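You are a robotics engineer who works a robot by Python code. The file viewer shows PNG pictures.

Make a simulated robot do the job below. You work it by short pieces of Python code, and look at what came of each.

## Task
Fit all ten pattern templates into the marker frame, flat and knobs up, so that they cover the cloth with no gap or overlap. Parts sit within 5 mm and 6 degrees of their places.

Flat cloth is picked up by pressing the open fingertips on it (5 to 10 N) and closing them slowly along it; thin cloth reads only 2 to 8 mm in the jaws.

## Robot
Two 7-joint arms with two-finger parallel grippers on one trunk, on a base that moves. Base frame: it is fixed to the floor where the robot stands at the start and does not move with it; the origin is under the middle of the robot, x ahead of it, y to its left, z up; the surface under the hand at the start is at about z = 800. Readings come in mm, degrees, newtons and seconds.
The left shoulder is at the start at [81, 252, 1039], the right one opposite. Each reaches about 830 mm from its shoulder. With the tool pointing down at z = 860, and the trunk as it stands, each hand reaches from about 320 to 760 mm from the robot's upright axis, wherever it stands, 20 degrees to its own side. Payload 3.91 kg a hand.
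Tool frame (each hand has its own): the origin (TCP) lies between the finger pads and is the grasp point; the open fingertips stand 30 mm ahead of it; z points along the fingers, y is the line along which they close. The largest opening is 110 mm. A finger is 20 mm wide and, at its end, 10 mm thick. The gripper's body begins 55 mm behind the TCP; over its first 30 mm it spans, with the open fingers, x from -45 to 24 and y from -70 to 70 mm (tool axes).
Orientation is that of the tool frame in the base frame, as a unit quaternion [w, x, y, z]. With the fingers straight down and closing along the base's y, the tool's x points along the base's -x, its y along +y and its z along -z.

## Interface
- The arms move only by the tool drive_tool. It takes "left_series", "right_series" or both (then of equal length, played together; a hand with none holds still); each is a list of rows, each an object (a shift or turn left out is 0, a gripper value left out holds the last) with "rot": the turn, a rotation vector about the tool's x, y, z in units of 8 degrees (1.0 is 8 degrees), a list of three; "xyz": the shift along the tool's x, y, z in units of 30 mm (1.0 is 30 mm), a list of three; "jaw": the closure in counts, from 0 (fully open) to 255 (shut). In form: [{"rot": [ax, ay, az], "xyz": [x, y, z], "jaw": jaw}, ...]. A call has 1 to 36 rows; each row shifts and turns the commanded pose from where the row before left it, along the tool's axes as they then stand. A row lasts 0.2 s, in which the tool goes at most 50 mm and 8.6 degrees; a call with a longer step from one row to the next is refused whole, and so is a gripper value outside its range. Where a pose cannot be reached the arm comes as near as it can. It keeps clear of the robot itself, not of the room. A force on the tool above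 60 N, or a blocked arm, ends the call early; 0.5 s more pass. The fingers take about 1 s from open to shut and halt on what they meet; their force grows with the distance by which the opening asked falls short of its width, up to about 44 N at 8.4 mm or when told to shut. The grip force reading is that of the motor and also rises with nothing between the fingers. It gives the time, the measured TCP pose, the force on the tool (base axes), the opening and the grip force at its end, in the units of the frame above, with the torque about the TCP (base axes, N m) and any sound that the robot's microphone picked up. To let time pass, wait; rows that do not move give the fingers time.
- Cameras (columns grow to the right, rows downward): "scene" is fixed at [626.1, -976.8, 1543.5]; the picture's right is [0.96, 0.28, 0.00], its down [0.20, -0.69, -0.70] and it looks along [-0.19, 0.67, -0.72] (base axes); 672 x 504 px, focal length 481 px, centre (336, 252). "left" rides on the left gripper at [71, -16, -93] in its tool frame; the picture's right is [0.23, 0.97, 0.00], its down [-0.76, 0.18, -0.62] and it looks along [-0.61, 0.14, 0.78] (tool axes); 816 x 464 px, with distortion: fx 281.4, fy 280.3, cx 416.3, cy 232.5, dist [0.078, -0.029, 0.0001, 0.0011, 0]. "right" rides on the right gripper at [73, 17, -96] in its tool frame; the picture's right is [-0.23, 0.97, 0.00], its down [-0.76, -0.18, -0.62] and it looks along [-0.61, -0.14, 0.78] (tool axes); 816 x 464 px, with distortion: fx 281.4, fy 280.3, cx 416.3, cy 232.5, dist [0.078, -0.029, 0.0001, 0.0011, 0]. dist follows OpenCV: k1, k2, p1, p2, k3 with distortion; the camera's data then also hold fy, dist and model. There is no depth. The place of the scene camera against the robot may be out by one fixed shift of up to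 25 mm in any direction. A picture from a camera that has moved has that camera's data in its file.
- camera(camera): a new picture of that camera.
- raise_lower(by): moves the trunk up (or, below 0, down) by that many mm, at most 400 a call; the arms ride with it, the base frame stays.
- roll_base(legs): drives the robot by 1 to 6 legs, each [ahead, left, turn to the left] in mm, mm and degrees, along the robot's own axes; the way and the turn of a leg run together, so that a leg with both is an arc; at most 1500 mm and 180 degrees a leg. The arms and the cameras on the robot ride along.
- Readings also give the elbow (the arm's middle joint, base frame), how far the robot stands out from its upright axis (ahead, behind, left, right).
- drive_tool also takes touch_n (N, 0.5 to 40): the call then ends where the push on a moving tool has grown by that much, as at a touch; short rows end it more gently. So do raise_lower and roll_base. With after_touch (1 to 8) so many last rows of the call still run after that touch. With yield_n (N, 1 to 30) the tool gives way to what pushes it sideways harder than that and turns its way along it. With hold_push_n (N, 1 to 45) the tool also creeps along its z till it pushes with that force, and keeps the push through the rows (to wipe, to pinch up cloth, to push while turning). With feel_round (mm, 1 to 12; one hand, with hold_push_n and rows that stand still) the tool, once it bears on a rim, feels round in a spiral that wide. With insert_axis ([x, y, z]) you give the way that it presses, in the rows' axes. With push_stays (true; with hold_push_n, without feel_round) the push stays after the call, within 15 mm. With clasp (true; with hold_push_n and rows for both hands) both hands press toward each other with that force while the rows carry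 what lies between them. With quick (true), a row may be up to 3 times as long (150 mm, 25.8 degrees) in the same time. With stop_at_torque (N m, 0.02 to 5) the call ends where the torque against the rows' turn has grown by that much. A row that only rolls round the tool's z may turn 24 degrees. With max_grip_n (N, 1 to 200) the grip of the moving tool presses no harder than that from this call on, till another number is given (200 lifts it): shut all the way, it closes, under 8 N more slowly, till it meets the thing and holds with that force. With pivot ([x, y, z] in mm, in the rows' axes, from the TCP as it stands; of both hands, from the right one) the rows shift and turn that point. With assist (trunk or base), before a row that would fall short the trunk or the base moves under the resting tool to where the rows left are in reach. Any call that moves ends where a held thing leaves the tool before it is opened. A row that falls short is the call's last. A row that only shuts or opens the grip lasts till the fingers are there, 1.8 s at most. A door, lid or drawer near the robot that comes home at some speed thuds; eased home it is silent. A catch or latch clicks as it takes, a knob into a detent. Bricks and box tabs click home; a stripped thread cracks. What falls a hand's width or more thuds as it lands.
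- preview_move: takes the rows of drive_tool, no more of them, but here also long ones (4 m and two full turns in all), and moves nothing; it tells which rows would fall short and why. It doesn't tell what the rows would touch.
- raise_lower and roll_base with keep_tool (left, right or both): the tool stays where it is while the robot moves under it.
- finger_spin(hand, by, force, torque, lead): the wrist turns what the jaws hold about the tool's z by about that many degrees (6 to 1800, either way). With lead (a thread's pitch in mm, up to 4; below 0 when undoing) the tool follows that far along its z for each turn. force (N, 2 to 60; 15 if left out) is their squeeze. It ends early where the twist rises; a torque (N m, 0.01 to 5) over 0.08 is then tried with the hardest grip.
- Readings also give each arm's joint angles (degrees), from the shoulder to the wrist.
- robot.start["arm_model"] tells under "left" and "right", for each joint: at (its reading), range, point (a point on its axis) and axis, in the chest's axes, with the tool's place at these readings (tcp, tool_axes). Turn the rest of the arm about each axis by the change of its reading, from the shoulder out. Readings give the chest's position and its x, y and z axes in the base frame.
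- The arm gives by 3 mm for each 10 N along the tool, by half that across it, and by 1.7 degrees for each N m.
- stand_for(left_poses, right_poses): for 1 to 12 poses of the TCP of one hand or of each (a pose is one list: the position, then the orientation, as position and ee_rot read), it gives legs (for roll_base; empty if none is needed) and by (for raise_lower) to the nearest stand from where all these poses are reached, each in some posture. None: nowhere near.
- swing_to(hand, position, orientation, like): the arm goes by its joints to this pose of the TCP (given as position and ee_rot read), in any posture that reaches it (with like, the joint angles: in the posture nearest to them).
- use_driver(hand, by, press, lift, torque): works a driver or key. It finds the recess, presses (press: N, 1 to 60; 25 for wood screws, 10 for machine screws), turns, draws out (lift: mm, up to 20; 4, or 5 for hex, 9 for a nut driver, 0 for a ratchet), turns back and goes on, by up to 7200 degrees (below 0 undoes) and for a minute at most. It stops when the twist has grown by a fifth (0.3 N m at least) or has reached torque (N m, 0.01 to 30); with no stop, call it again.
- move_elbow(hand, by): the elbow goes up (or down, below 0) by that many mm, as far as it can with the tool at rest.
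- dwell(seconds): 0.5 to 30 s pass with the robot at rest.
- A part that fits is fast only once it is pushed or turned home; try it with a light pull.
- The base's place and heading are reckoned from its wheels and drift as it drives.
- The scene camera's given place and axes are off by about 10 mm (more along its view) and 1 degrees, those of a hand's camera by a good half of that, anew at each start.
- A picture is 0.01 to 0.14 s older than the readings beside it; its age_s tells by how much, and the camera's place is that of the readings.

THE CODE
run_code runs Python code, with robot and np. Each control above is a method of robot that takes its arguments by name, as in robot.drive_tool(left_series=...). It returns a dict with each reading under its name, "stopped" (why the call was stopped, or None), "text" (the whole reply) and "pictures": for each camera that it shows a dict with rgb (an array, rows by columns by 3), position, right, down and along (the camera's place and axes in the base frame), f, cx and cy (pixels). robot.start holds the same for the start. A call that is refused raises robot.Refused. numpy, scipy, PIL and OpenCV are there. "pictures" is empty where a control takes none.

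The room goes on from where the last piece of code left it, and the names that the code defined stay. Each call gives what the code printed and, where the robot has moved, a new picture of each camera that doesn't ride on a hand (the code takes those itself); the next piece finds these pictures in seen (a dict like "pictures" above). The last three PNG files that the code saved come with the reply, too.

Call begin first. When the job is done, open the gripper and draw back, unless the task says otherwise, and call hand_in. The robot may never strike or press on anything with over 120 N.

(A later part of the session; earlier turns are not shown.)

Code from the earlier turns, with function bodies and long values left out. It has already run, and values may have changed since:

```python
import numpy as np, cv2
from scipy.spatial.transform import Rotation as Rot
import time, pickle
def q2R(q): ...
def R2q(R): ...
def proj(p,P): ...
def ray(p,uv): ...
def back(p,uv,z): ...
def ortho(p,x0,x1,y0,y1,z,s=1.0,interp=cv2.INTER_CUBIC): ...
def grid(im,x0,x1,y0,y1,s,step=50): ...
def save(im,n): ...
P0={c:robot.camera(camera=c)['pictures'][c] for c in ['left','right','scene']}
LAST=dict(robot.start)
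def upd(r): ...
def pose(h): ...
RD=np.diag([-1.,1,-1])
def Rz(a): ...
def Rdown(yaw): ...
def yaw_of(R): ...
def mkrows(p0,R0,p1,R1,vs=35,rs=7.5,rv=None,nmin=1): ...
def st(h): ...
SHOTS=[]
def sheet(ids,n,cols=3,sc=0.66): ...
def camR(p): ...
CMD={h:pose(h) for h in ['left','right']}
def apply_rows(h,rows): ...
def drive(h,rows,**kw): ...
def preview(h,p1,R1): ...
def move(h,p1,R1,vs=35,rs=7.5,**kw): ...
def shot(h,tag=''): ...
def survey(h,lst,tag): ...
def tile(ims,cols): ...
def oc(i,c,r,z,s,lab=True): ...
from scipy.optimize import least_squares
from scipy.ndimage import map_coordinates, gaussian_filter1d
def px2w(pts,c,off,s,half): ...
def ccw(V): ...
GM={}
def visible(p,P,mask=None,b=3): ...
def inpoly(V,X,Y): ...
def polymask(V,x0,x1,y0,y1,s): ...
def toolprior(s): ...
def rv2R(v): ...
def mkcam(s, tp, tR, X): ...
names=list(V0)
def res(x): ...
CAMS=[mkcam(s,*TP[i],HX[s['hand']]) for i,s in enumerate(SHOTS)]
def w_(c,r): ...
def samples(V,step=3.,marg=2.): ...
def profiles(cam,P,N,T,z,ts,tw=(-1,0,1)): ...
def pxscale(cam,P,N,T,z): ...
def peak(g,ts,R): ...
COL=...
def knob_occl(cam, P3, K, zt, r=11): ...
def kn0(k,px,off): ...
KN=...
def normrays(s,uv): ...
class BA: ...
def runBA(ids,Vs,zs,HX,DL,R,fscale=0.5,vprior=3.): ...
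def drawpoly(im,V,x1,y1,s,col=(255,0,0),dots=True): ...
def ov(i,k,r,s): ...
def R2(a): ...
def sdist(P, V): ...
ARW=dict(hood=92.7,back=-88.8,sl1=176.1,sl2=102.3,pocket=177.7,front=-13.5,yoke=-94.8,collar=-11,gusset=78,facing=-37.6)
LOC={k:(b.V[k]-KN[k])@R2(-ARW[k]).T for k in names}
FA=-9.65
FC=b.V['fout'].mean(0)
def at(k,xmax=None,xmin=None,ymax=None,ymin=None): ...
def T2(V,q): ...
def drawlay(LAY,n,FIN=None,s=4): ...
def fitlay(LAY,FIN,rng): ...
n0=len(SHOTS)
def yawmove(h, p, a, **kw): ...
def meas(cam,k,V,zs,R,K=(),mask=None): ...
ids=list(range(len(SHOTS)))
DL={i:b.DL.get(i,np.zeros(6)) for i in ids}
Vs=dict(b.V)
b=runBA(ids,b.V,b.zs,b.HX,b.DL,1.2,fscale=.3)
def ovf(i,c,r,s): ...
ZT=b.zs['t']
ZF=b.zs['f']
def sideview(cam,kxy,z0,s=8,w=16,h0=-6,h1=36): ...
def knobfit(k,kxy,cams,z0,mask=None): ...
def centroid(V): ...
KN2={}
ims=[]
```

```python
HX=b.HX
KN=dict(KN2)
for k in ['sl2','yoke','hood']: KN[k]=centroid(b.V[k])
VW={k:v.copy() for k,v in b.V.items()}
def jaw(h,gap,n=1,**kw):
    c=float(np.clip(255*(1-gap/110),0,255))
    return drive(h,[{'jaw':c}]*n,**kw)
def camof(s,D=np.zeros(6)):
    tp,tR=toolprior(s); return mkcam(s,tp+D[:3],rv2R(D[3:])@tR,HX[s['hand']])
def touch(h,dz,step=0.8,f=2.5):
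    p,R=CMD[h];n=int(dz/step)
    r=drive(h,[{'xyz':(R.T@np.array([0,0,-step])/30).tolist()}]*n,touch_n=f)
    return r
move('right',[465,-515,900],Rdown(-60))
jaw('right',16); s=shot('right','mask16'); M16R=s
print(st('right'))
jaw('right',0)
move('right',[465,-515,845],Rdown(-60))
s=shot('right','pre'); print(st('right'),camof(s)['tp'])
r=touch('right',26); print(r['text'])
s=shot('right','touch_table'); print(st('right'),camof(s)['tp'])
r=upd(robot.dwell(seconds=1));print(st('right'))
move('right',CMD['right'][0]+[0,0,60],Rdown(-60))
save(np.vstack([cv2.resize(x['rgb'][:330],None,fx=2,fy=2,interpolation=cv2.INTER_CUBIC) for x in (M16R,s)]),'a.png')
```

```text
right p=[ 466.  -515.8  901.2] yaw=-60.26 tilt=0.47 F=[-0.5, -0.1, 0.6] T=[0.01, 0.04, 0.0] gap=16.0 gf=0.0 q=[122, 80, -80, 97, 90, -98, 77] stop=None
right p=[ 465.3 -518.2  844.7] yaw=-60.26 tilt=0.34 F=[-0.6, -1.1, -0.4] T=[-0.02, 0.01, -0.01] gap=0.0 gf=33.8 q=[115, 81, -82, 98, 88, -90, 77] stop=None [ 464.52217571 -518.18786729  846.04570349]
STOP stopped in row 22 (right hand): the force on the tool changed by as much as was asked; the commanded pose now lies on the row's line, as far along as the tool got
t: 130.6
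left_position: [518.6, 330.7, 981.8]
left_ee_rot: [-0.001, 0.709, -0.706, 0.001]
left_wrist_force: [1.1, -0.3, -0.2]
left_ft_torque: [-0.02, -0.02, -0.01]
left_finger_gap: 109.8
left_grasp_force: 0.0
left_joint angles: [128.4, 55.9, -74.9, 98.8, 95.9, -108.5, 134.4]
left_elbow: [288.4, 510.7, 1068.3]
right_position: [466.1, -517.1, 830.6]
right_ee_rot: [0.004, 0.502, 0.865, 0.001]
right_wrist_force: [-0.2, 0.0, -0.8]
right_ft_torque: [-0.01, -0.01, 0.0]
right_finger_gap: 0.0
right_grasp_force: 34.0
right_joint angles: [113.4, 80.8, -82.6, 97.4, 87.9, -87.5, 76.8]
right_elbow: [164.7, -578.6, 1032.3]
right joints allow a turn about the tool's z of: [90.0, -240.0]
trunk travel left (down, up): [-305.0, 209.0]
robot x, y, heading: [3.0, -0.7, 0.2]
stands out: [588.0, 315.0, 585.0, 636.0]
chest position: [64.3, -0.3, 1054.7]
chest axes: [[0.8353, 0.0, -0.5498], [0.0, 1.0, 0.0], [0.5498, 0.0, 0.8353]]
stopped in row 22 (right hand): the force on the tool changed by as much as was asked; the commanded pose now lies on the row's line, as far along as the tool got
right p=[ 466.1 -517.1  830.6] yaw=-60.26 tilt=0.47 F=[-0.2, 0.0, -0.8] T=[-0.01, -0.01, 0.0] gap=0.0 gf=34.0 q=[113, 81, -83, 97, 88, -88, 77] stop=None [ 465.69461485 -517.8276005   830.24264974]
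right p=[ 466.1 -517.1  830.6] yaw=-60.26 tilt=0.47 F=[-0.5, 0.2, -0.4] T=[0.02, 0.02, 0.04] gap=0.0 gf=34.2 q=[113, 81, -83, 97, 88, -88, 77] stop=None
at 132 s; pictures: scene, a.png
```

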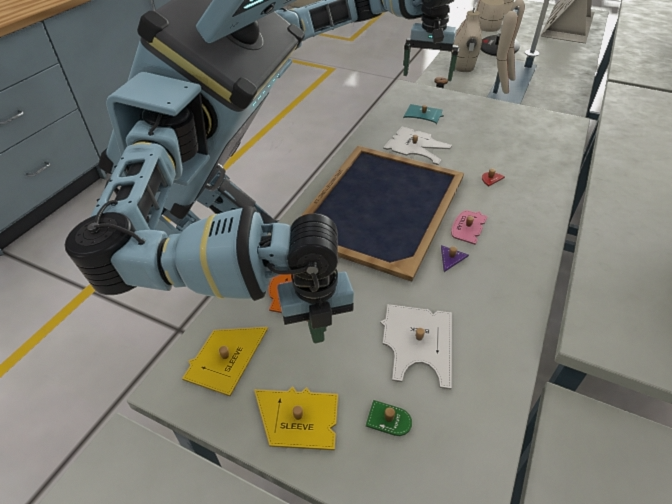

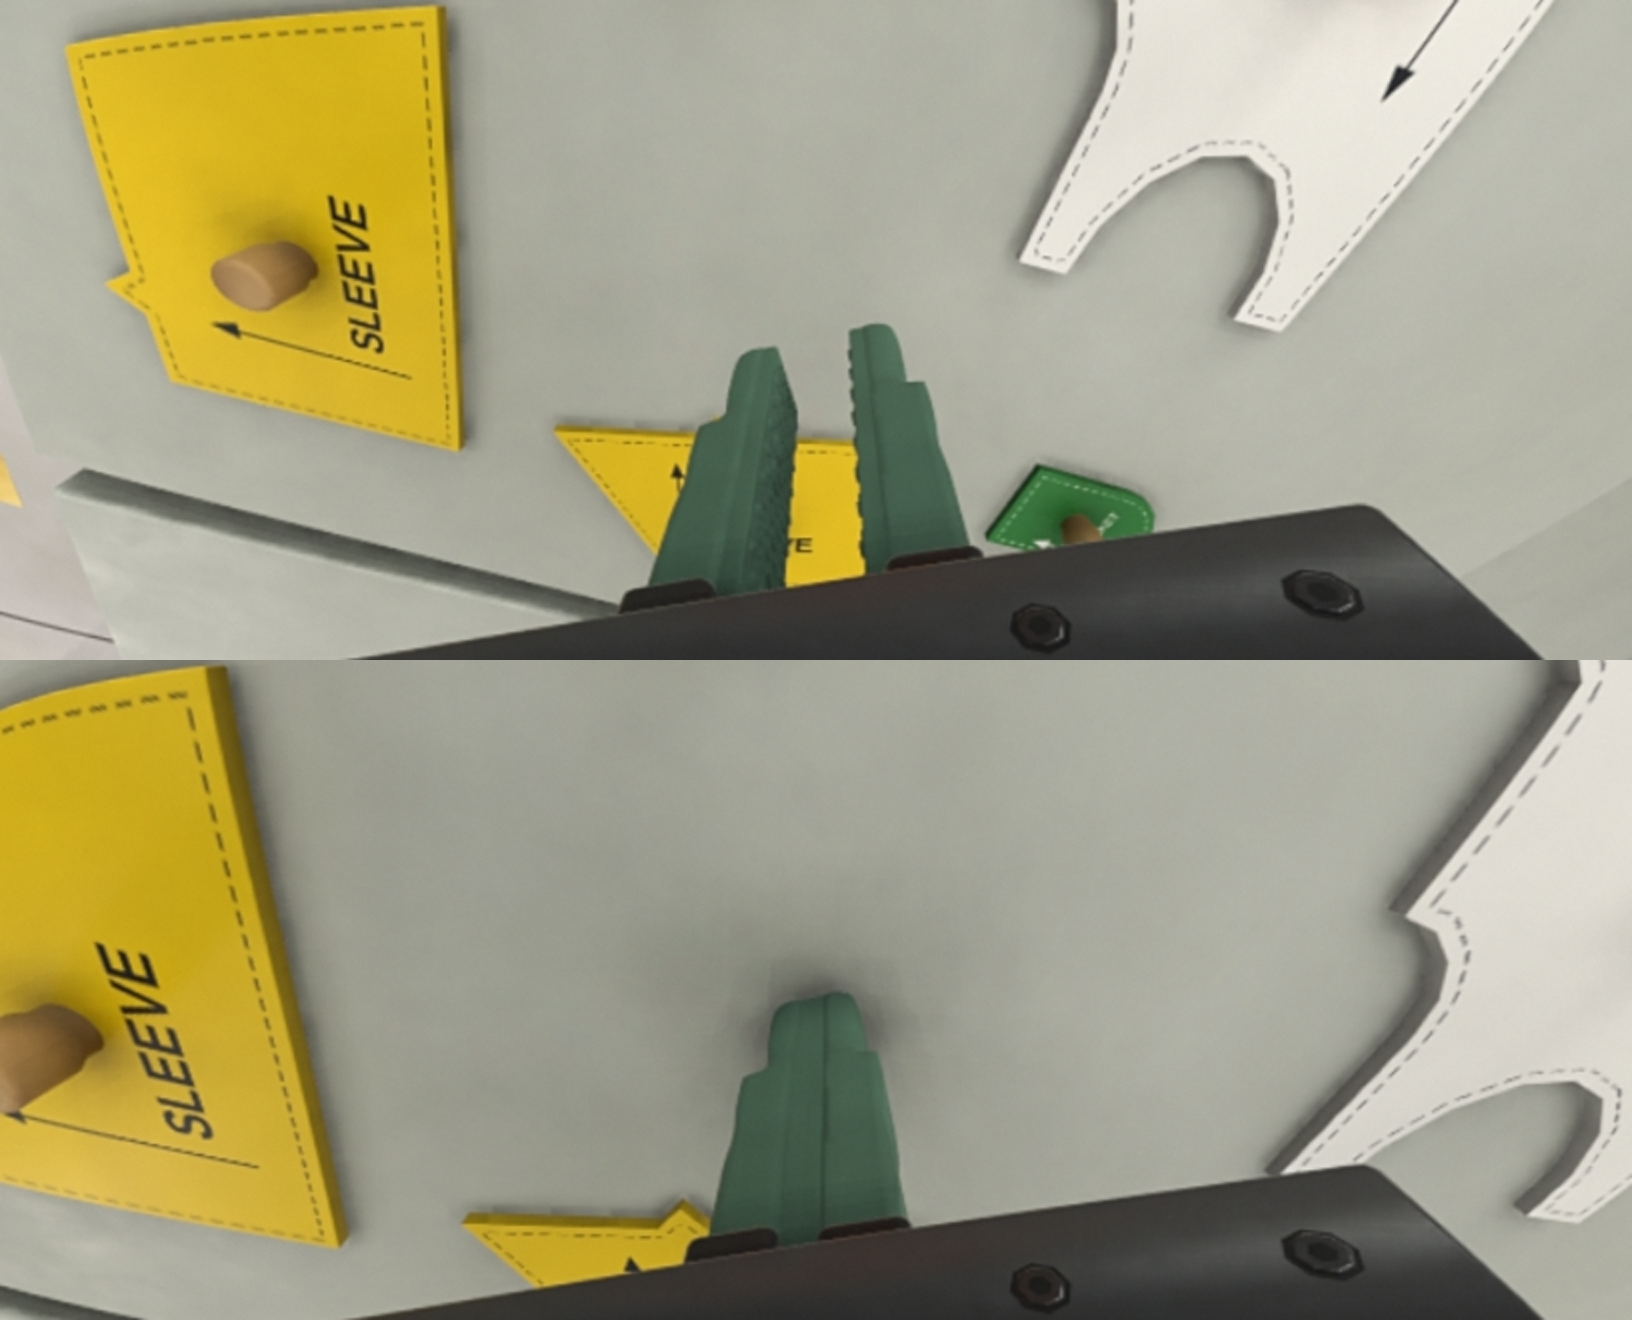

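```python
s=shot('right','after')
ims=[]
for i in range(55,len(SHOTS)):
    c=b.cams.get(i) or camof(SHOTS[i]); im=oc(c,(500,-480),260,ZT,1.0,False)
    for k in VW: drawpoly(im,VW[k],760,-220,1.0,dots=False)
    cv2.putText(im,f"{i} {SHOTS[i]['tag']}",(4,16),0,0.6,(255,0,0),2); ims.append(im)
save(tile(ims,3),'a.png')
sc=robot.camera(camera='scene')['pictures']['scene']
B=(200,850,-750,550)
save(np.vstack([grid(ortho(x,*B,803,1.0),*B,1.0) for x in (P0['scene'],sc)]),'b.png')
```

```text
at 132 s; pictures: a.png, b.png
```

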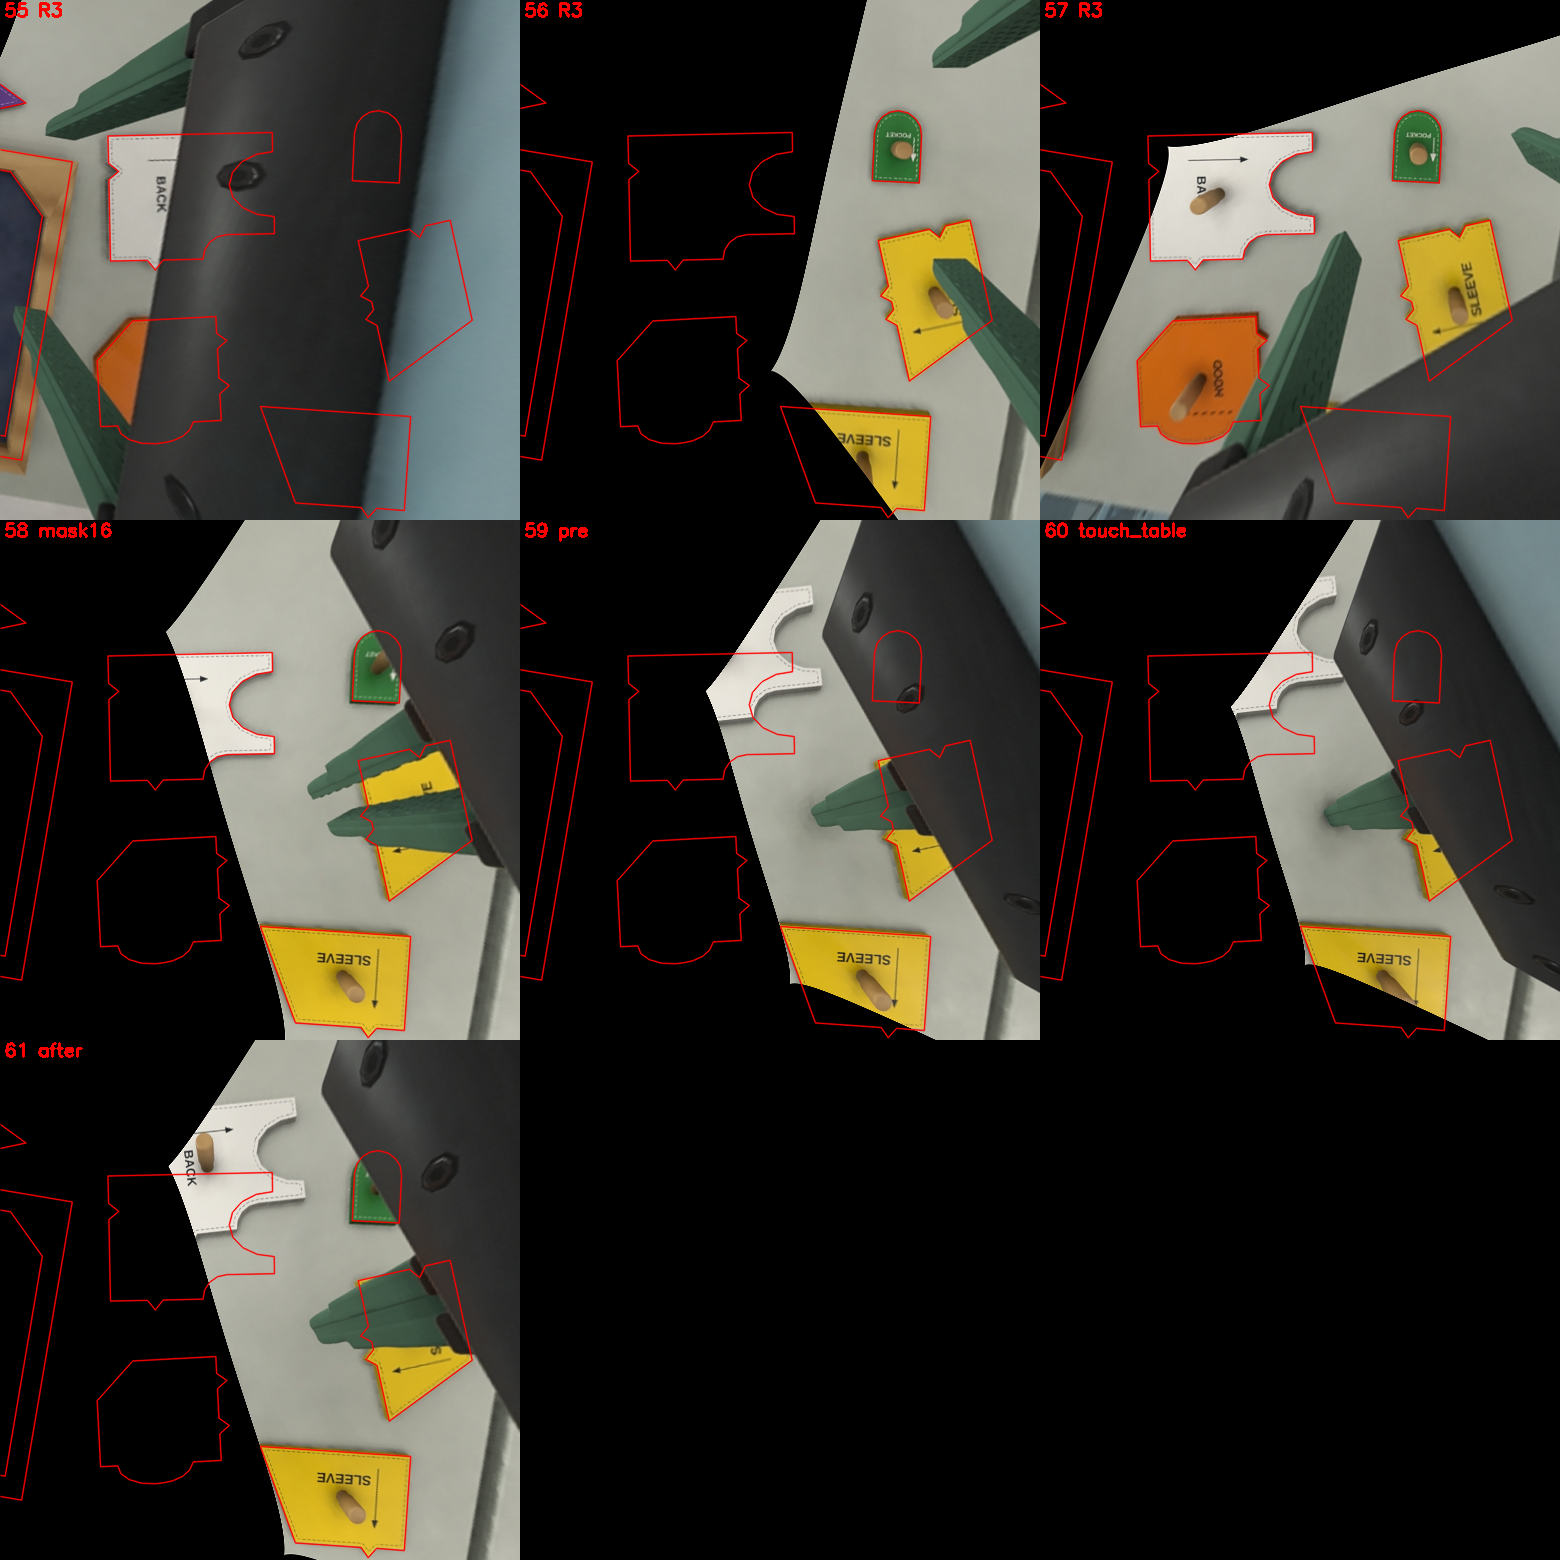

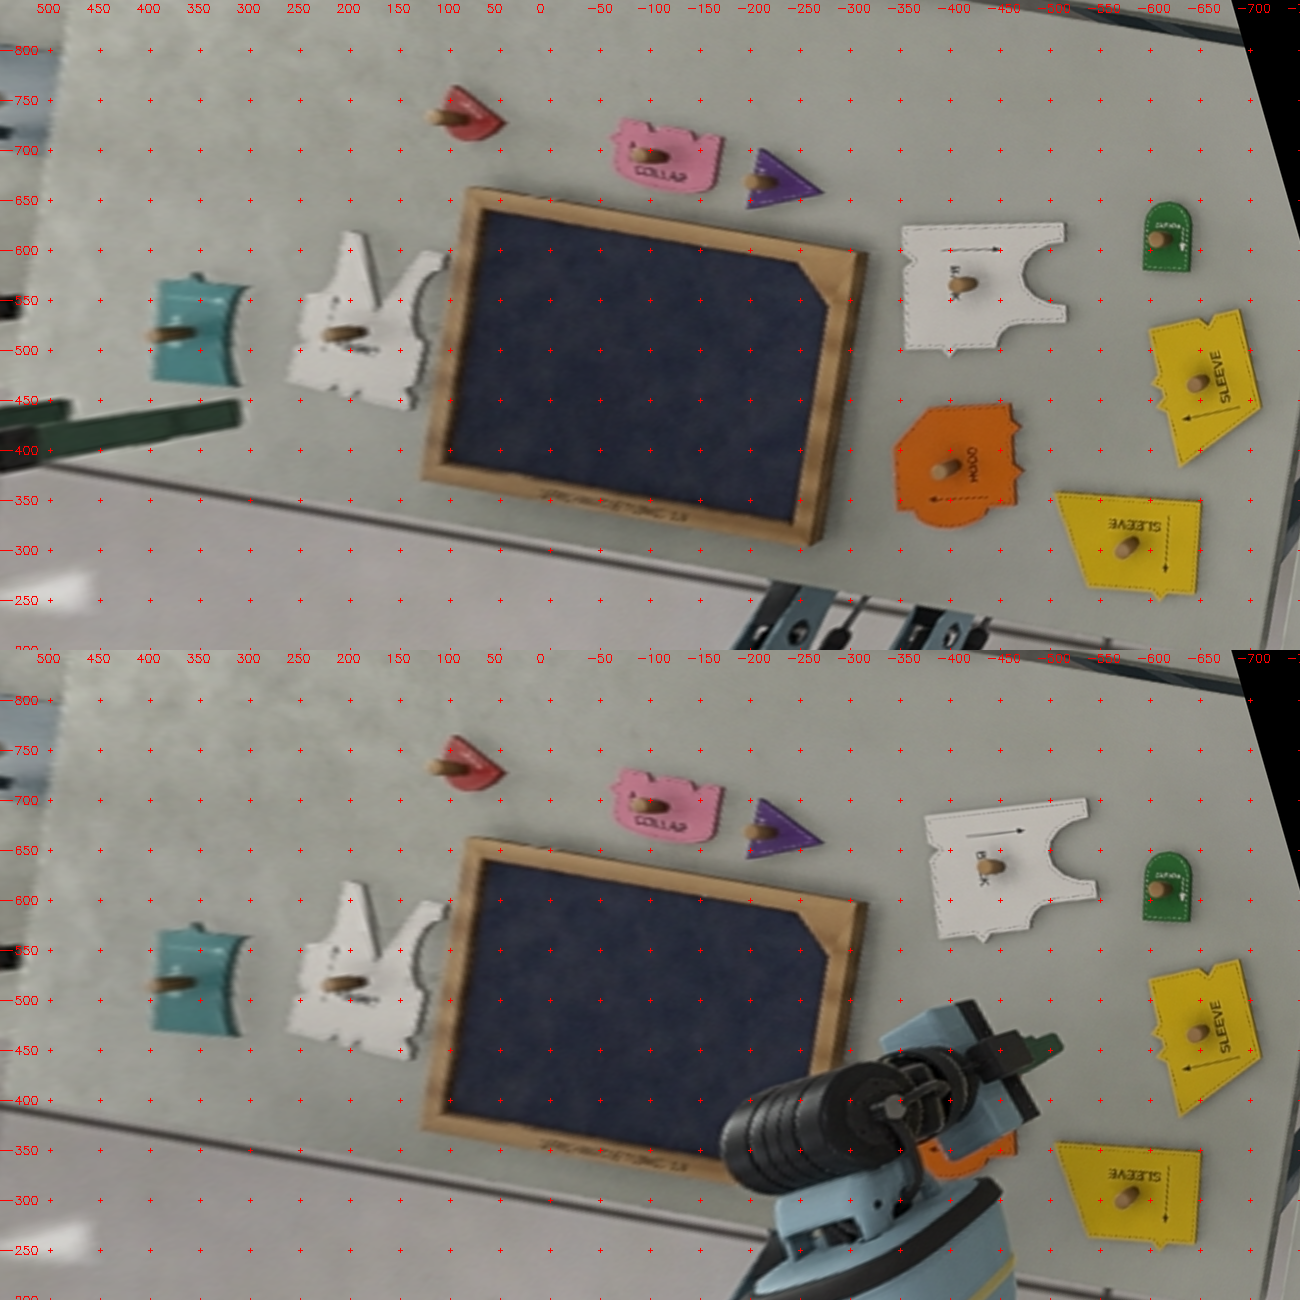

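```python
# ---- masks for the gripping opening
def mkmask(polys,d=7):
    m=np.zeros((464,816),np.uint8)
    for p in polys: cv2.fillPoly(m,[(np.array(p)/2).astype(np.int32)],1)
    return cv2.dilate(m,np.ones((d,d),np.uint8))
BODYR=[(90,928),(140,860),(300,655),(620,608),(1360,502),(1385,510),(1595,710),(1632,790),(1632,928)]
GM16={'right':mkmask([BODYR,[(615,612),(645,580),(695,428),(725,415),(735,352),(778,342),(850,325),(895,322),(908,378),(928,382),(985,548),(985,570)]])}
# ---- generic object fitting
def localcam(cam,t,R):
    c=dict(cam);c['position']=R.T@(cam['position']-t)
    for n in('right','down','along'): c[n]=R.T@cam[n]
    return c
def P6(q):  # x,y,yaw,z,rx,ry
    return np.array([q[0],q[1],q[3]]),rv2R([q[4],q[5],0])@Rz(q[2])
def pcolor(lc,k,mask):
    V=LOC[k];g=np.stack(np.meshgrid(np.arange(-100,100,3.),np.arange(-100,100,3.)),-1).reshape(-1,2)
    g=g[(sdist(g,V)<-4.5)&(np.linalg.norm(g,axis=1)>11)];P=np.c_[g,np.zeros(len(g))]
    ok=visible(lc,P,mask)&~knob_occl(lc,P,[np.zeros(2)],0,9)
    if ok.sum()<3: return np.array(COL[k],float)
    uv=proj(lc,P[ok]).round().astype(int);return np.median(lc['rgb'][uv[:,1],uv[:,0]],0)
def meas2(lc,k,R,mask,occ=None,facing=True,step=2.5):
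    V=LOC[k];fr=k in('fin','fout')
    j,P,N,T=samples(V,step=5 if fr else step,marg=4 if fr else 2)
    if k=='fin':N=-N
    H=lc['position'][2];fac=((lc['position'][:2]-P)*N).sum(1)/H
    P3=np.c_[P,np.zeros(len(P))]
    ok=(fac<(0.01 if fr else 0.03))
    if facing and not fr: ok|=fac>0.25
    ok&=visible(lc,P3,mask,b=5)&visible(lc,np.c_[P+N*(R+1),P3[:,2]],mask,b=2)&visible(lc,np.c_[P-N*(R+1),P3[:,2]],mask,b=2)
    ok&=np.linalg.norm(P-lc['position'][:2],axis=1)<1.5*H
    if not fr: ok&=~knob_occl(lc,P3,[np.zeros(2)],0,10)
    if occ is not None and ok.any(): ok[ok]=~occ(P3[ok])
    if ok.sum()<3: return None
    j,P,N,T,fac=j[ok],P[ok],N[ok],T[ok],fac[ok]
    sc=pxscale(lc,P,N,T,0.)
    ts=np.arange(-R-2.1,R+2.11,0.15);pr=profiles(lc,P,N,T,0.,ts)
    if fr:
        col=np.array(COL[k],float)
        if k=='fout':
            d=col-np.array((165,168,158.));D=-pr@(d/np.linalg.norm(d))
        else:
            D=np.linalg.norm(pr-pr[:,:4].mean(1)[:,None],axis=2)
    else:
        col=pcolor(lc,k,mask);D=np.linalg.norm(pr-col,axis=2)
    g=gaussian_filter1d(D,1.3,axis=1,order=1)/0.15
    # innermost significant peak
    inr=np.abs(ts)<=R;gm=(g*inr).max(1)
    lm=np.zeros_like(g,bool);lm[:,1:-1]=(g[:,1:-1]>=g[:,:-2])&(g[:,1:-1]>g[:,2:])
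    cand=lm&inr&(g>gm[:,None]*(0.45 if R<=1.6 and k!='fout' else 0.999))
    i=np.clip(cand.argmax(1),1,len(ts)-2);n=np.arange(len(P));a,bb,c=g[n,i-1],g[n,i],g[n,i+1]
    t=ts[i]+np.clip(0.5*(a-c)/np.minimum(a-2*bb+c,-1e-6),-1,1)*0.15
    ok=cand.any(1)&(bb/sc>6)&(sc>0.6)
    if not fr: ok&=D[n,np.clip(i-np.ceil(1.8/sc/0.15).astype(int),0,None)]<60
    if ok.sum()<3: return None
    uv=proj(lc,np.c_[P+N*t[:,None],np.zeros(len(P))])
    return dict(P=P[ok],N=N[ok],nr=np.c_[normrays(lc,uv[ok]),np.ones(ok.sum())],sc=sc[ok],uv=uv[ok],w=np.where(fac[ok]>0.1,0.5,1.0)*(0.5 if k=='fout' else 1),fac=fac[ok])
# re-express everything with true heights
def redo_shapes():
    global LOC
    LOC={k:(VW[k]-KN[k])@R2(-ARW[k]).T for k in names}
redo_shapes()
WP={k:np.r_[KN[k],ARW[k],ZT,0,0] for k in names}
FC=np.array([VW['fin'][0],VW['fin'][1],VW['fin'][4]]);FC=(FC[1]+FC[2])/2;FA=-9.62
for k in('fin','fout'): LOC[k]=(VW[k]-FC)@R2(-FA).T
WP['frame']=np.r_[FC,FA,ZF,0,0]
print(LOC['fin'].round(2),LOC['fout'].round(2),FC)
def maskof(s):
    if s['gap']>100: return GM[s['hand']]
    if s['gap']<20: return GM16[s['hand']]
    return GMX(s['hand'],s['gap'])
def fit(shots,objs,held=None,Rs=(2.5,1.5,1.2),dsig=(.7,.7,.7,.1,.1,.1),D0=None,verbose=True,facing=True):
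    """objs: {name:(q6,sig6)} world objects; held=(name,q6,sig6) in the 'level' tool frame (tool frame flipped so z is up)"""
    ks=list(objs);ns=len(shots);pri=[toolprior(s) for s in shots]
    x0=np.r_[np.zeros(6*ns),np.concatenate([objs[k][0] for k in ks]+([held[1]] if held else []))]
    sig=np.r_[np.tile(dsig,ns),np.concatenate([np.asarray(objs[k][1],float) for k in ks]+([np.asarray(held[2],float)] if held else []))]
    x=x0.copy();free=np.where(sig>0)[0]
    if D0 is not None: x[:6*ns]=np.ravel(D0)
    def camx(x,i): D=x[6*i:6*i+6];return mkcam(shots[i],pri[i][0]+D[:3],rv2R(D[3:])@pri[i][1],HX[shots[i]['hand']])
    def opose(x,a,cam):
        t,R=P6(x[6*ns+6*a:6*ns+6*a+6])
        if a==len(ks): L=cam['tR']@RD;return cam['tp']+L@t,L@R
        return t,R
    allk=ks+([held[0]] if held else [])
    for R in Rs:
        M=[]
        for i,s in enumerate(shots):
            cam=camx(x,i);ps=[opose(x,a,cam) for a in range(len(allk))]
            for a,k in enumerate(allk):
                t,Rm=ps[a]
                if k!='frame' and np.linalg.norm(t[:2]-cam['position'][:2])>420: continue
                def occ(P3):
                    W=P3@Rm.T+t;bad=np.zeros(len(W),bool);C=cam['position']
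                    for a2,k2 in enumerate(allk):
                        if a2==a: continue
                        t2,R2_=ps[a2]
                        if k2=='frame':
                            if a!=len(ks) and t[2]>ZT+2 or a==len(ks):
                                f=(t2[2]-W[:,2])/(C[2]-W[:,2]);Q=(W+(C-W)*f[:,None]-t2)@R2_
                                bad|=(f>0)&(sdist(Q[:,:2],LOC['fin'])>-0.9)&(sdist(Q[:,:2],LOC['fout'])<1)
                            continue
                        if np.linalg.norm(t2[:2]-t[:2])>(400 if k=='frame' else 220): continue
                        bad|=knob_occl(cam,W,[t2[:2]],t2[2],10)
                        if t2[2]>t[2]+0.8:
                            for dz in(0,-4):
                                f=(t2[2]+dz-W[:,2])/(C[2]-W[:,2]);Q=(W+(C-W)*np.maximum(f,0)[:,None]-t2)@R2_
                                bad|=sdist(Q[:,:2],LOC[k2])<0.9
                    return bad
                for kk in(('fin','fout') if k=='frame' else (k,)):
                    m=meas2(localcam(cam,t,Rm),kk,R,maskof(s),occ,facing)
                    if m: m.update(i=i,a=a,k=kk);M.append(m)
        def rs(x):
            cams=[camx(x,i) for i in range(ns)];out=[]
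            for m in M:
                cam=cams[m['i']];t,Rm=opose(x,m['a'],cam);C=Rm.T@(cam['position']-t);d=m['nr']@(Rm.T@camR(cam)).T
                Q=C[:2]+d[:,:2]*(-C[2]/d[:,2])[:,None];out.append(((Q-m['P'])*m['N']).sum(1)*m['sc'])
            return out
        if not M: print('no measurements');return None
        w0=np.concatenate([m['w'] for m in M]);fs=0.25*R+0.1
        for it in range(5):
            r=np.concatenate(rs(x))
            if it in(0,2):
                J=np.zeros((len(r),len(free)))
                for c,p in enumerate(free): y=x.copy();y[p]+=1e-3;J[:,c]=(np.concatenate(rs(y))-r)/1e-3
            w=0.2*w0/fs**2/(1+(r/fs)**2)
            Hh=J.T@(J*w[:,None])+np.diag(1/sig[free]**2)
            x[free]-=np.linalg.solve(Hh,J.T@(w*r)+(x-x0)[free]/sig[free]**2)
    o=BA();o.x=x;o.cams=[camx(x,i) for i in range(ns)];o.q={k:x[6*ns+6*a:6*ns+6*a+6].copy() for a,k in enumerate(allk)}
    cov=np.zeros((len(x),len(x)));cov[np.ix_(free,free)]=np.linalg.inv(Hh);sd=np.sqrt(np.diag(cov));o.sd={k:sd[6*ns+6*a:6*ns+6*a+6] for a,k in enumerate(allk)};o.D=x[:6*ns].reshape(-1,6);o.Dsd=sd[:6*ns].reshape(-1,6)
    for m,r in zip(M,rs(x)): m['r']=r
    o.M=M;o.allk=allk;o.poses=[[opose(x,a,c) for a in range(len(allk))] for c in o.cams]
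    if verbose:
        stt={}
        for m in M: stt.setdefault(m['k'],[]).extend(m['r'])
        print(' fit:',{k:(len(v),round(float(np.median(np.abs(v))),2)) for k,v in stt.items()},'D',o.D[-1].round(2).tolist())
    return o
def show(o,i=-1,sc=2,rows=330,pts=True):
    i=i%len(o.cams);cam=o.cams[i];im=cv2.resize(cam['rgb'][:rows],None,fx=sc,fy=sc,interpolation=cv2.INTER_CUBIC)
    for k,(t,R) in zip(o.allk,o.poses[i]):
        for kk in(('fin','fout') if k=='frame' else (k,)):
            P=samples(LOC[kk],2,0)[1];uv=proj(cam,np.c_[P,np.zeros(len(P))]@R.T+t)
            for u in (uv+.5)*sc-.5:
                if 0<=u[0]<im.shape[1]-1 and 0<=u[1]<im.shape[0]-1: im[int(round(u[1])),int(round(u[0]))]=(255,0,0)
    if pts:
        for m in o.M:
            if m['i']==i:
                for u,r in zip((m['uv']+.5)*sc-.5,m['r']): cv2.circle(im,(int(round(u[0])),int(round(u[1]))),1,(0,255,255) if abs(r)<.6 else (255,0,255),-1)
    return im
def coarse(cams,k,q,rng=10,arng=6,masks=None,ds=1.,da=1.):
    # search x,y,yaw by edge contrast in ortho views at height q[3]
    r=float(np.ceil(np.linalg.norm(LOC[k],axis=1).max()+rng+5));s=2;DD=[]
    for ci,cam in enumerate(cams):
        I=ortho(cam,q[0]-r,q[0]+r,q[1]-r,q[1]+r,q[3],s).astype(np.float32);c=dict(cam);c['rgb']=(1-masks[ci]).astype(np.uint8);ok=ortho(c,q[0]-r,q[0]+r,q[1]-r,q[1]+r,q[3],s,cv2.INTER_NEAREST)
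        col=pcolor(localcam(cam,*P6(q)),k,masks[ci])
        if np.linalg.norm(col-COL[k])>70: col=np.array(COL[k],float)
        D=np.minimum(np.linalg.norm(cv2.medianBlur(I,5)-col,axis=2),70);DD.append((D,ok>0))
    j,P,N,T=samples(LOC[k],3,1.5);best=(-1e9,);o=np.arange(-rng,rng+.01,ds);ox,oy=[a.ravel() for a in np.meshgrid(o,o,indexing='ij')]
    for a in np.arange(-arng,arng+.01,da):
        sc=0
        for D,ok in DD:
            v=[];okk=True
            for e in(1.3,-1.3):
                W=(P+N*e)@R2(q[2]+a).T
                ri=((r-W[None,:,0]-ox[:,None])*s).astype(int);ci=((r-W[None,:,1]-oy[:,None])*s).astype(int);v.append(D[ri,ci]);okk=okk&ok[ri,ci]
            sc=sc+((v[0]-v[1])*okk).sum(1)
        i=np.argmax(sc)
        if sc[i]>best[0]: best=(sc[i],ox[i],oy[i],a)
    q=q.copy();q[:3]+=best[1:];return q,best[0]
Z6=np.zeros(6)
s=SHOTS[60]
o=fit([s],{k:(WP[k],Z6) for k in('sl1','sl2')});print(o.cams[0]['tp'],o.Dsd)
o2=fit([SHOTS[59]],{k:(WP[k],Z6) for k in('sl1','sl2')});print(o2.cams[0]['tp'])
# thickness of sleeve from its visible side
lc=localcam(o.cams[0],*P6(WP['sl1']));j,P,N,T=samples(LOC['sl1'],5,10);fac=((lc['position'][:2]-P)*N).sum(1)/lc['position'][2]
sel=(fac>.5)&visible(lc,np.c_[P,0*fac],GM16['right'],b=25)
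zs_=np.arange(2,-7,-.25);uv=proj(lc,np.concatenate([np.repeat(P[sel][:,None],len(zs_),1),np.tile(zs_[None,:,None],(sel.sum(),1,1))],2)).astype(np.float32)
pr=cv2.remap(lc['rgb'].astype(np.float32),uv[...,0],uv[...,1],cv2.INTER_CUBIC).mean(0)
print([(float(z),*map(int,p)) for z,p in zip(zs_,pr)])
save(show(o),'a.png')
```

```text
[[-130.52  181.18]
 [-130.63 -180.7 ]
 [  92.37 -180.54]
 [ 130.93 -141.85]
 [ 130.63  180.7 ]] [[-150.93  200.11]
 [-151.47 -200.91]
 [ 150.98 -200.96]
 [ 150.72  200.1 ]] [482.80813843 -68.87211795]
 fit: {'sl1': (55, 0.07), 'sl2': (24, 0.28)} D [-0.82, -0.18, 0.0, 0.04, 0.02, 0.04]
[ 464.87469702 -518.01243533  830.24682419] [[0.25921815 0.22620291 0.29362935 0.08735834 0.09675168 0.07920354]]
 fit: {'sl1': (70, 0.09), 'sl2': (38, 0.2)} D [-0.71, -0.08, 0.61, -0.0, 0.02, 0.0]
[ 463.81683934 -518.2702031   846.65985785]
[(2.0, 202, 171, 41), (1.75, 203, 171, 42), (1.5, 203, 172, 43), (1.25, 203, 171, 43), (1.0, 201, 170, 44), (0.75, 197, 166, 43), (0.5, 188, 159, 40), (0.25, 175, 147, 35), (0.0, 159, 132, 28), (-0.25, 143, 118, 21), (-0.5, 130, 106, 17), (-0.75, 122, 100, 16), (-1.0, 118, 96, 18), (-1.25, 116, 95, 20), (-1.5, 115, 95, 21), (-1.75, 114, 94, 23), (-2.0, 114, 94, 23), (-2.25, 113, 93, 23), (-2.5, 112, 92, 23), (-2.75, 110, 91, 24), (-3.0, 109, 90, 24), (-3.25, 108, 89, 26), (-3.5, 106, 88, 28), (-3.75, 104, 88, 32), (-4.0, 103, 88, 38), (-4.25, 101, 89, 46), (-4.5, 101, 91, 55), (-4.75, 100, 93, 64), (-5.0, 100, 95, 72), (-5.25, 100, 97, 79), (-5.5, 100, 98, 83), (-5.75, 101, 100, 87), (-6.0, 102, 101, 90), (-6.25, 103, 103, 92), (-6.5, 105, 105, 94), (-6.75, 107, 106, 95)]
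at 132 s; pictures: a.png
```

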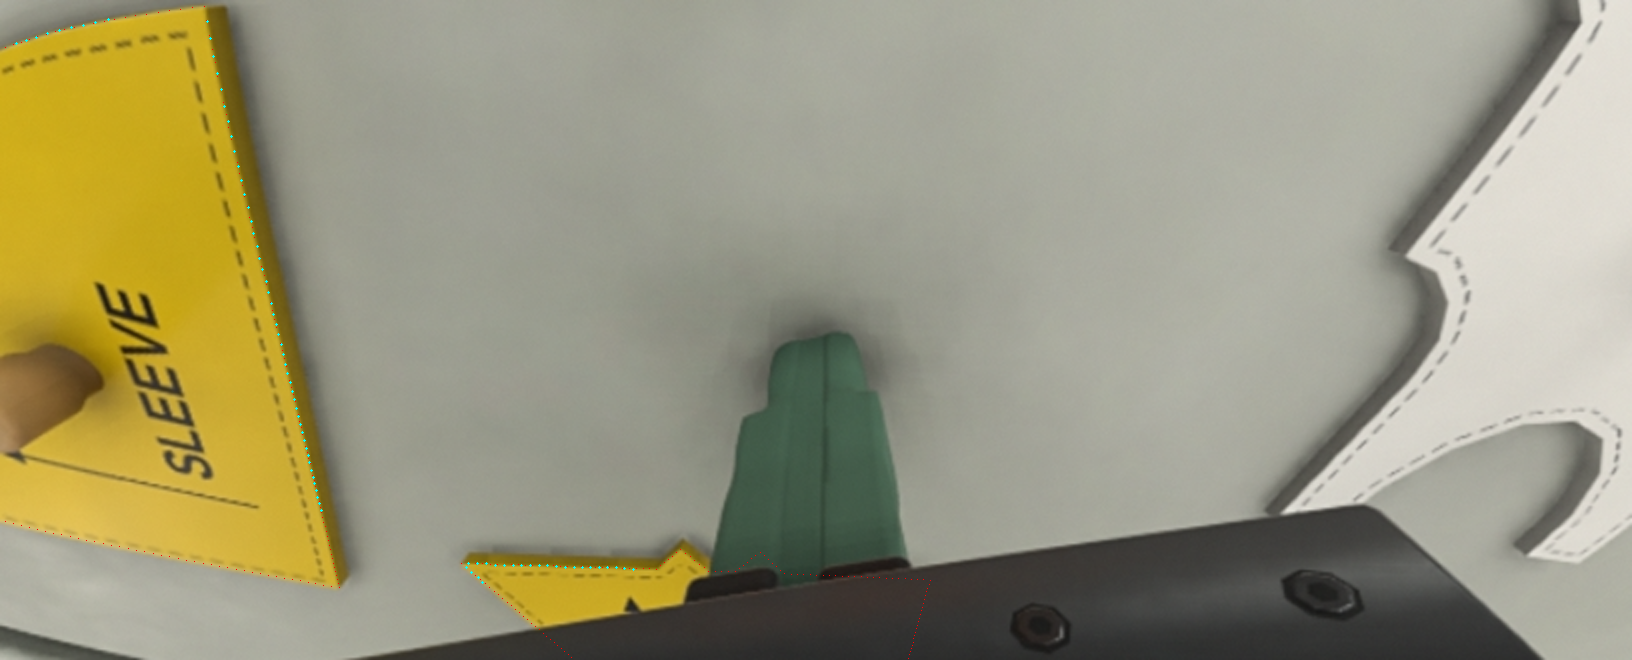

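```python
DZ=4.6
ZT+=DZ;ZF+=DZ
HX={h:v.copy() for h,v in b.HX.items()}
for h in HX: HX[h][2]-=DZ;HX[h][6]=0
for k in WP: WP[k][3]+=DZ
def sync(h,cam,g=0.4):
    p,R=CMD[h];CMD[h]=(p+g*(cam['tp']-p),rv2R(g*Rot.from_matrix(cam['tR']@R.T).as_rotvec(degrees=True))@R)
def touch(h,dz,step=0.8,f=2.5):
    p,R=CMD[h];n=int(np.ceil(dz/step))
    r=upd(robot.drive_tool(**{h+'_series':[{'xyz':(R.T@np.array([0,0,-dz/n])/30).tolist()}]*n},touch_n=f))
    if r['stopped']: CMD[h]=(np.r_[p[:2],pose(h)[0][2]],R)
    else: CMD[h]=(p-[0,0,dz],R)
    return r
def force(h,t=0.6):
    upd(robot.dwell(seconds=t));return np.array(LAST[h+'_wrist_force']),np.array(LAST[h+'_ft_torque'])
move('right',[465,-400,900],Rdown(-60))
move('right',[420,-170,900],Rdown(-60))
s=shot('right');o=fit([s],{'frame':(WP['frame'],Z6)});sync('right',o.cams[0],.7)
move('right',[420,-170,846],Rdown(-60))
s=shot('right');o=fit([s],{'frame':(WP['frame'],Z6)});print(o.cams[0]['tp'],force('right'))
r=touch('right',14,0.6,2.);print(r['stopped'],force('right'))
s=shot('right');o=fit([s],{'frame':(WP['frame'],Z6)});print(o.cams[0]['tp'],o.Dsd.round(2))
for i in range(3):
    move('right',CMD['right'][0]-[0,0,0.6],CMD['right'][1]);F=force('right')
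    s=shot('right');o=fit([s],{'frame':(WP['frame'],Z6)},verbose=False);print(CMD['right'][0].round(1),o.cams[0]['tp'].round(2),F)
save(show(o),'a.png')
move('right',[420,-170,900],Rdown(-60))
move('right',[560,-420,920],Rdown(-60));jaw('right',110)
```

```text
fit: {'fout': (58, 0.27)} D [0.26, 0.36, -0.42, 0.03, -0.02, -0.01]
 fit: {'fout': (38, 0.16)} D [-0.69, 0.48, 0.03, 0.01, 0.01, -0.02]
[ 418.86734086 -170.6086545   845.06951177] (array([-0.2,  0. ,  0.6]), array([-0.01,  0.01, -0.02]))
stopped in row 13 (right hand): the force on the tool changed by as much as was asked; the commanded pose now lies on the row's line, as far along as the tool got (array([ 0.5, -0.5,  0. ]), array([ 0.  , -0.01,  0.  ]))
 fit: {'fout': (38, 0.16)} D [-0.69, 0.6, -0.11, 0.01, 0.01, -0.04]
[ 418.80333161 -171.02529841  840.44596344] [[0.37 0.5  0.44 0.09 0.1  0.09]]
[ 420. -170.  840.] [ 418.84 -171.01  840.45] (array([-0.6,  0.5,  0.6]), array([ 0.02, -0.02,  0.02]))
[ 420.  -170.   839.4] [ 418.84 -171.01  840.44] (array([ 0.5, -0.1,  0.1]), array([-0.02, -0.01,  0.  ]))
[ 420.  -170.   838.8] [ 418.81 -171.    840.43] (array([0.2, 0.4, 2.9]), array([ 0.02, -0.01, -0.03]))
at 147 s; pictures: scene, a.png
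```

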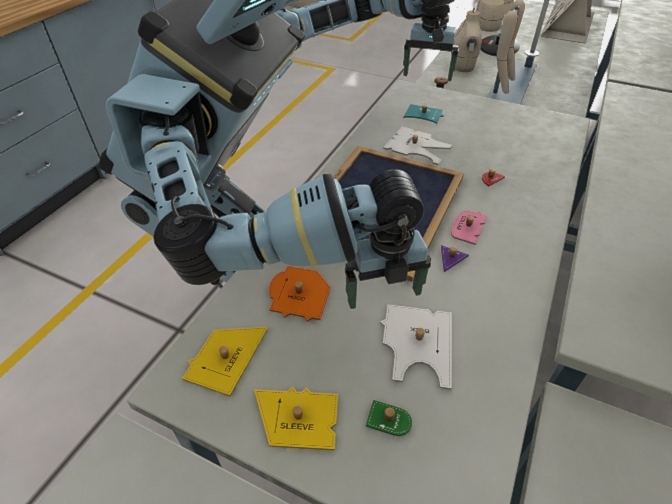

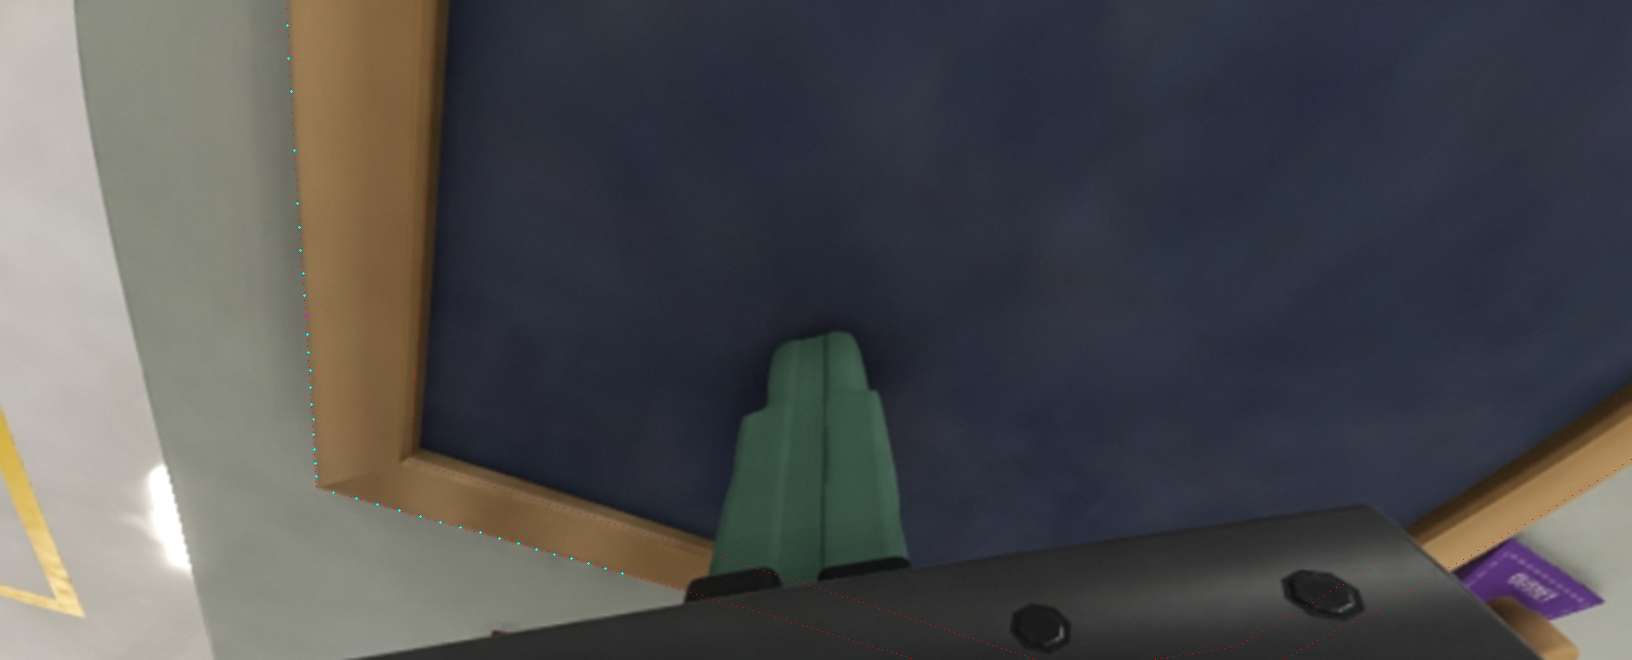

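```python
import matplotlib; matplotlib.use('Agg'); import matplotlib.pyplot as plt
CAMS={i:mkcam(SHOTS[i],c['tp'],c['tR'],HX[SHOTS[i]['hand']]) for i,c in b.cams.items()}
tF,RF=P6(WP['frame'])
rowsimg=[]
for j in (0,1,3,4):
    V=LOC['fin'];a,c=V[j],V[(j+1)%5];L=np.linalg.norm(c-a);T=(c-a)/L;N=np.array([T[1],-T[0]])
    recs=[]
    for i,cam in CAMS.items():
        if cam['hand']!='right': continue
        lc=localcam(cam,tF,RF);P=a+T*np.arange(15,L-15,3.)[:,None]
        ok=np.ones(len(P),bool)
        for e in(-10,10,28): ok&=visible(lc,np.c_[P+N*e,np.zeros(len(P))],b=4)
        sc=pxscale(lc,P,np.tile(N,(len(P),1)),np.tile(T,(len(P),1)),0.);ok&=sc>1.05
        if ok.sum()<8: continue
        ts=np.arange(-10,28,.1);P=P[ok];pr=profiles(lc,P,np.tile(N,(len(P),1)),np.tile(T,(len(P),1)),0.,ts).mean(0)
        recs.append((((lc['position'][:2]-a)@N)/lc['position'][2],i,pr))
    recs.sort(key=lambda r:r[0]);im=np.zeros((700,380,3),np.uint8)
    for n,(f,i,pr) in enumerate(recs[:28]):
        im[n*25:n*25+24]=np.clip(pr*1.25,0,255);cv2.putText(im,'%.2f'%f,(0,n*25+14),0,.35,(255,255,255))
    im[::4,100]=(255,0,0);im[::4,300]=(255,0,0);rowsimg.append(im)
save(np.hstack(rowsimg),'a.png')
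```

```text
Traceback (most recent call last):
  File "code21", line 2, in <module>
    import matplotlib; matplotlib.use('Agg'); import matplotlib.pyplot as plt
    ^^^^^^^^^^^^^^^^^
ModuleNotFoundError: No module named 'matplotlib'
at 147 s; pictures: none, as the robot has not moved
```

```python
CAMS={i:mkcam(SHOTS[i],c['tp'],c['tR'],HX[SHOTS[i]['hand']]) for i,c in b.cams.items()}
tF,RF=P6(WP['frame'])
rowsimg=[]
for j in (0,1,3,4):
    V=LOC['fin'];a,c=V[j],V[(j+1)%5];L=np.linalg.norm(c-a);T=(c-a)/L;N=np.array([T[1],-T[0]])
    recs=[]
    for i,cam in CAMS.items():
        if cam['hand']!='right': continue
        lc=localcam(cam,tF,RF);P=a+T*np.arange(15,L-15,3.)[:,None]
        ok=np.ones(len(P),bool)
        for e in(-10,10,28): ok&=visible(lc,np.c_[P+N*e,np.zeros(len(P))],b=4)
        sc=pxscale(lc,P,np.tile(N,(len(P),1)),np.tile(T,(len(P),1)),0.);ok&=sc>1.05
        if ok.sum()<8: continue
        ts=np.arange(-10,28,.1);P=P[ok];pr=profiles(lc,P,np.tile(N,(len(P),1)),np.tile(T,(len(P),1)),0.,ts).mean(0)
        recs.append((((lc['position'][:2]-a)@N)/lc['position'][2],i,pr))
    recs.sort(key=lambda r:r[0]);im=np.zeros((700,380,3),np.uint8)
    for n,(f,i,pr) in enumerate(recs[:28]):
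        im[n*25:n*25+24]=np.clip(pr*1.25,0,255);cv2.putText(im,'%.2f'%f,(0,n*25+14),0,.35,(255,255,255))
    im[::4,100]=(255,0,0);im[::4,300]=(255,0,0);rowsimg.append(im)
save(np.hstack(rowsimg),'a.png')
save(cv2.resize(SHOTS[-1]['rgb'][150:290,140:340],None,fx=7,fy=7,interpolation=cv2.INTER_CUBIC),'b.png')
```

```text
at 147 s; pictures: a.png, b.png
```

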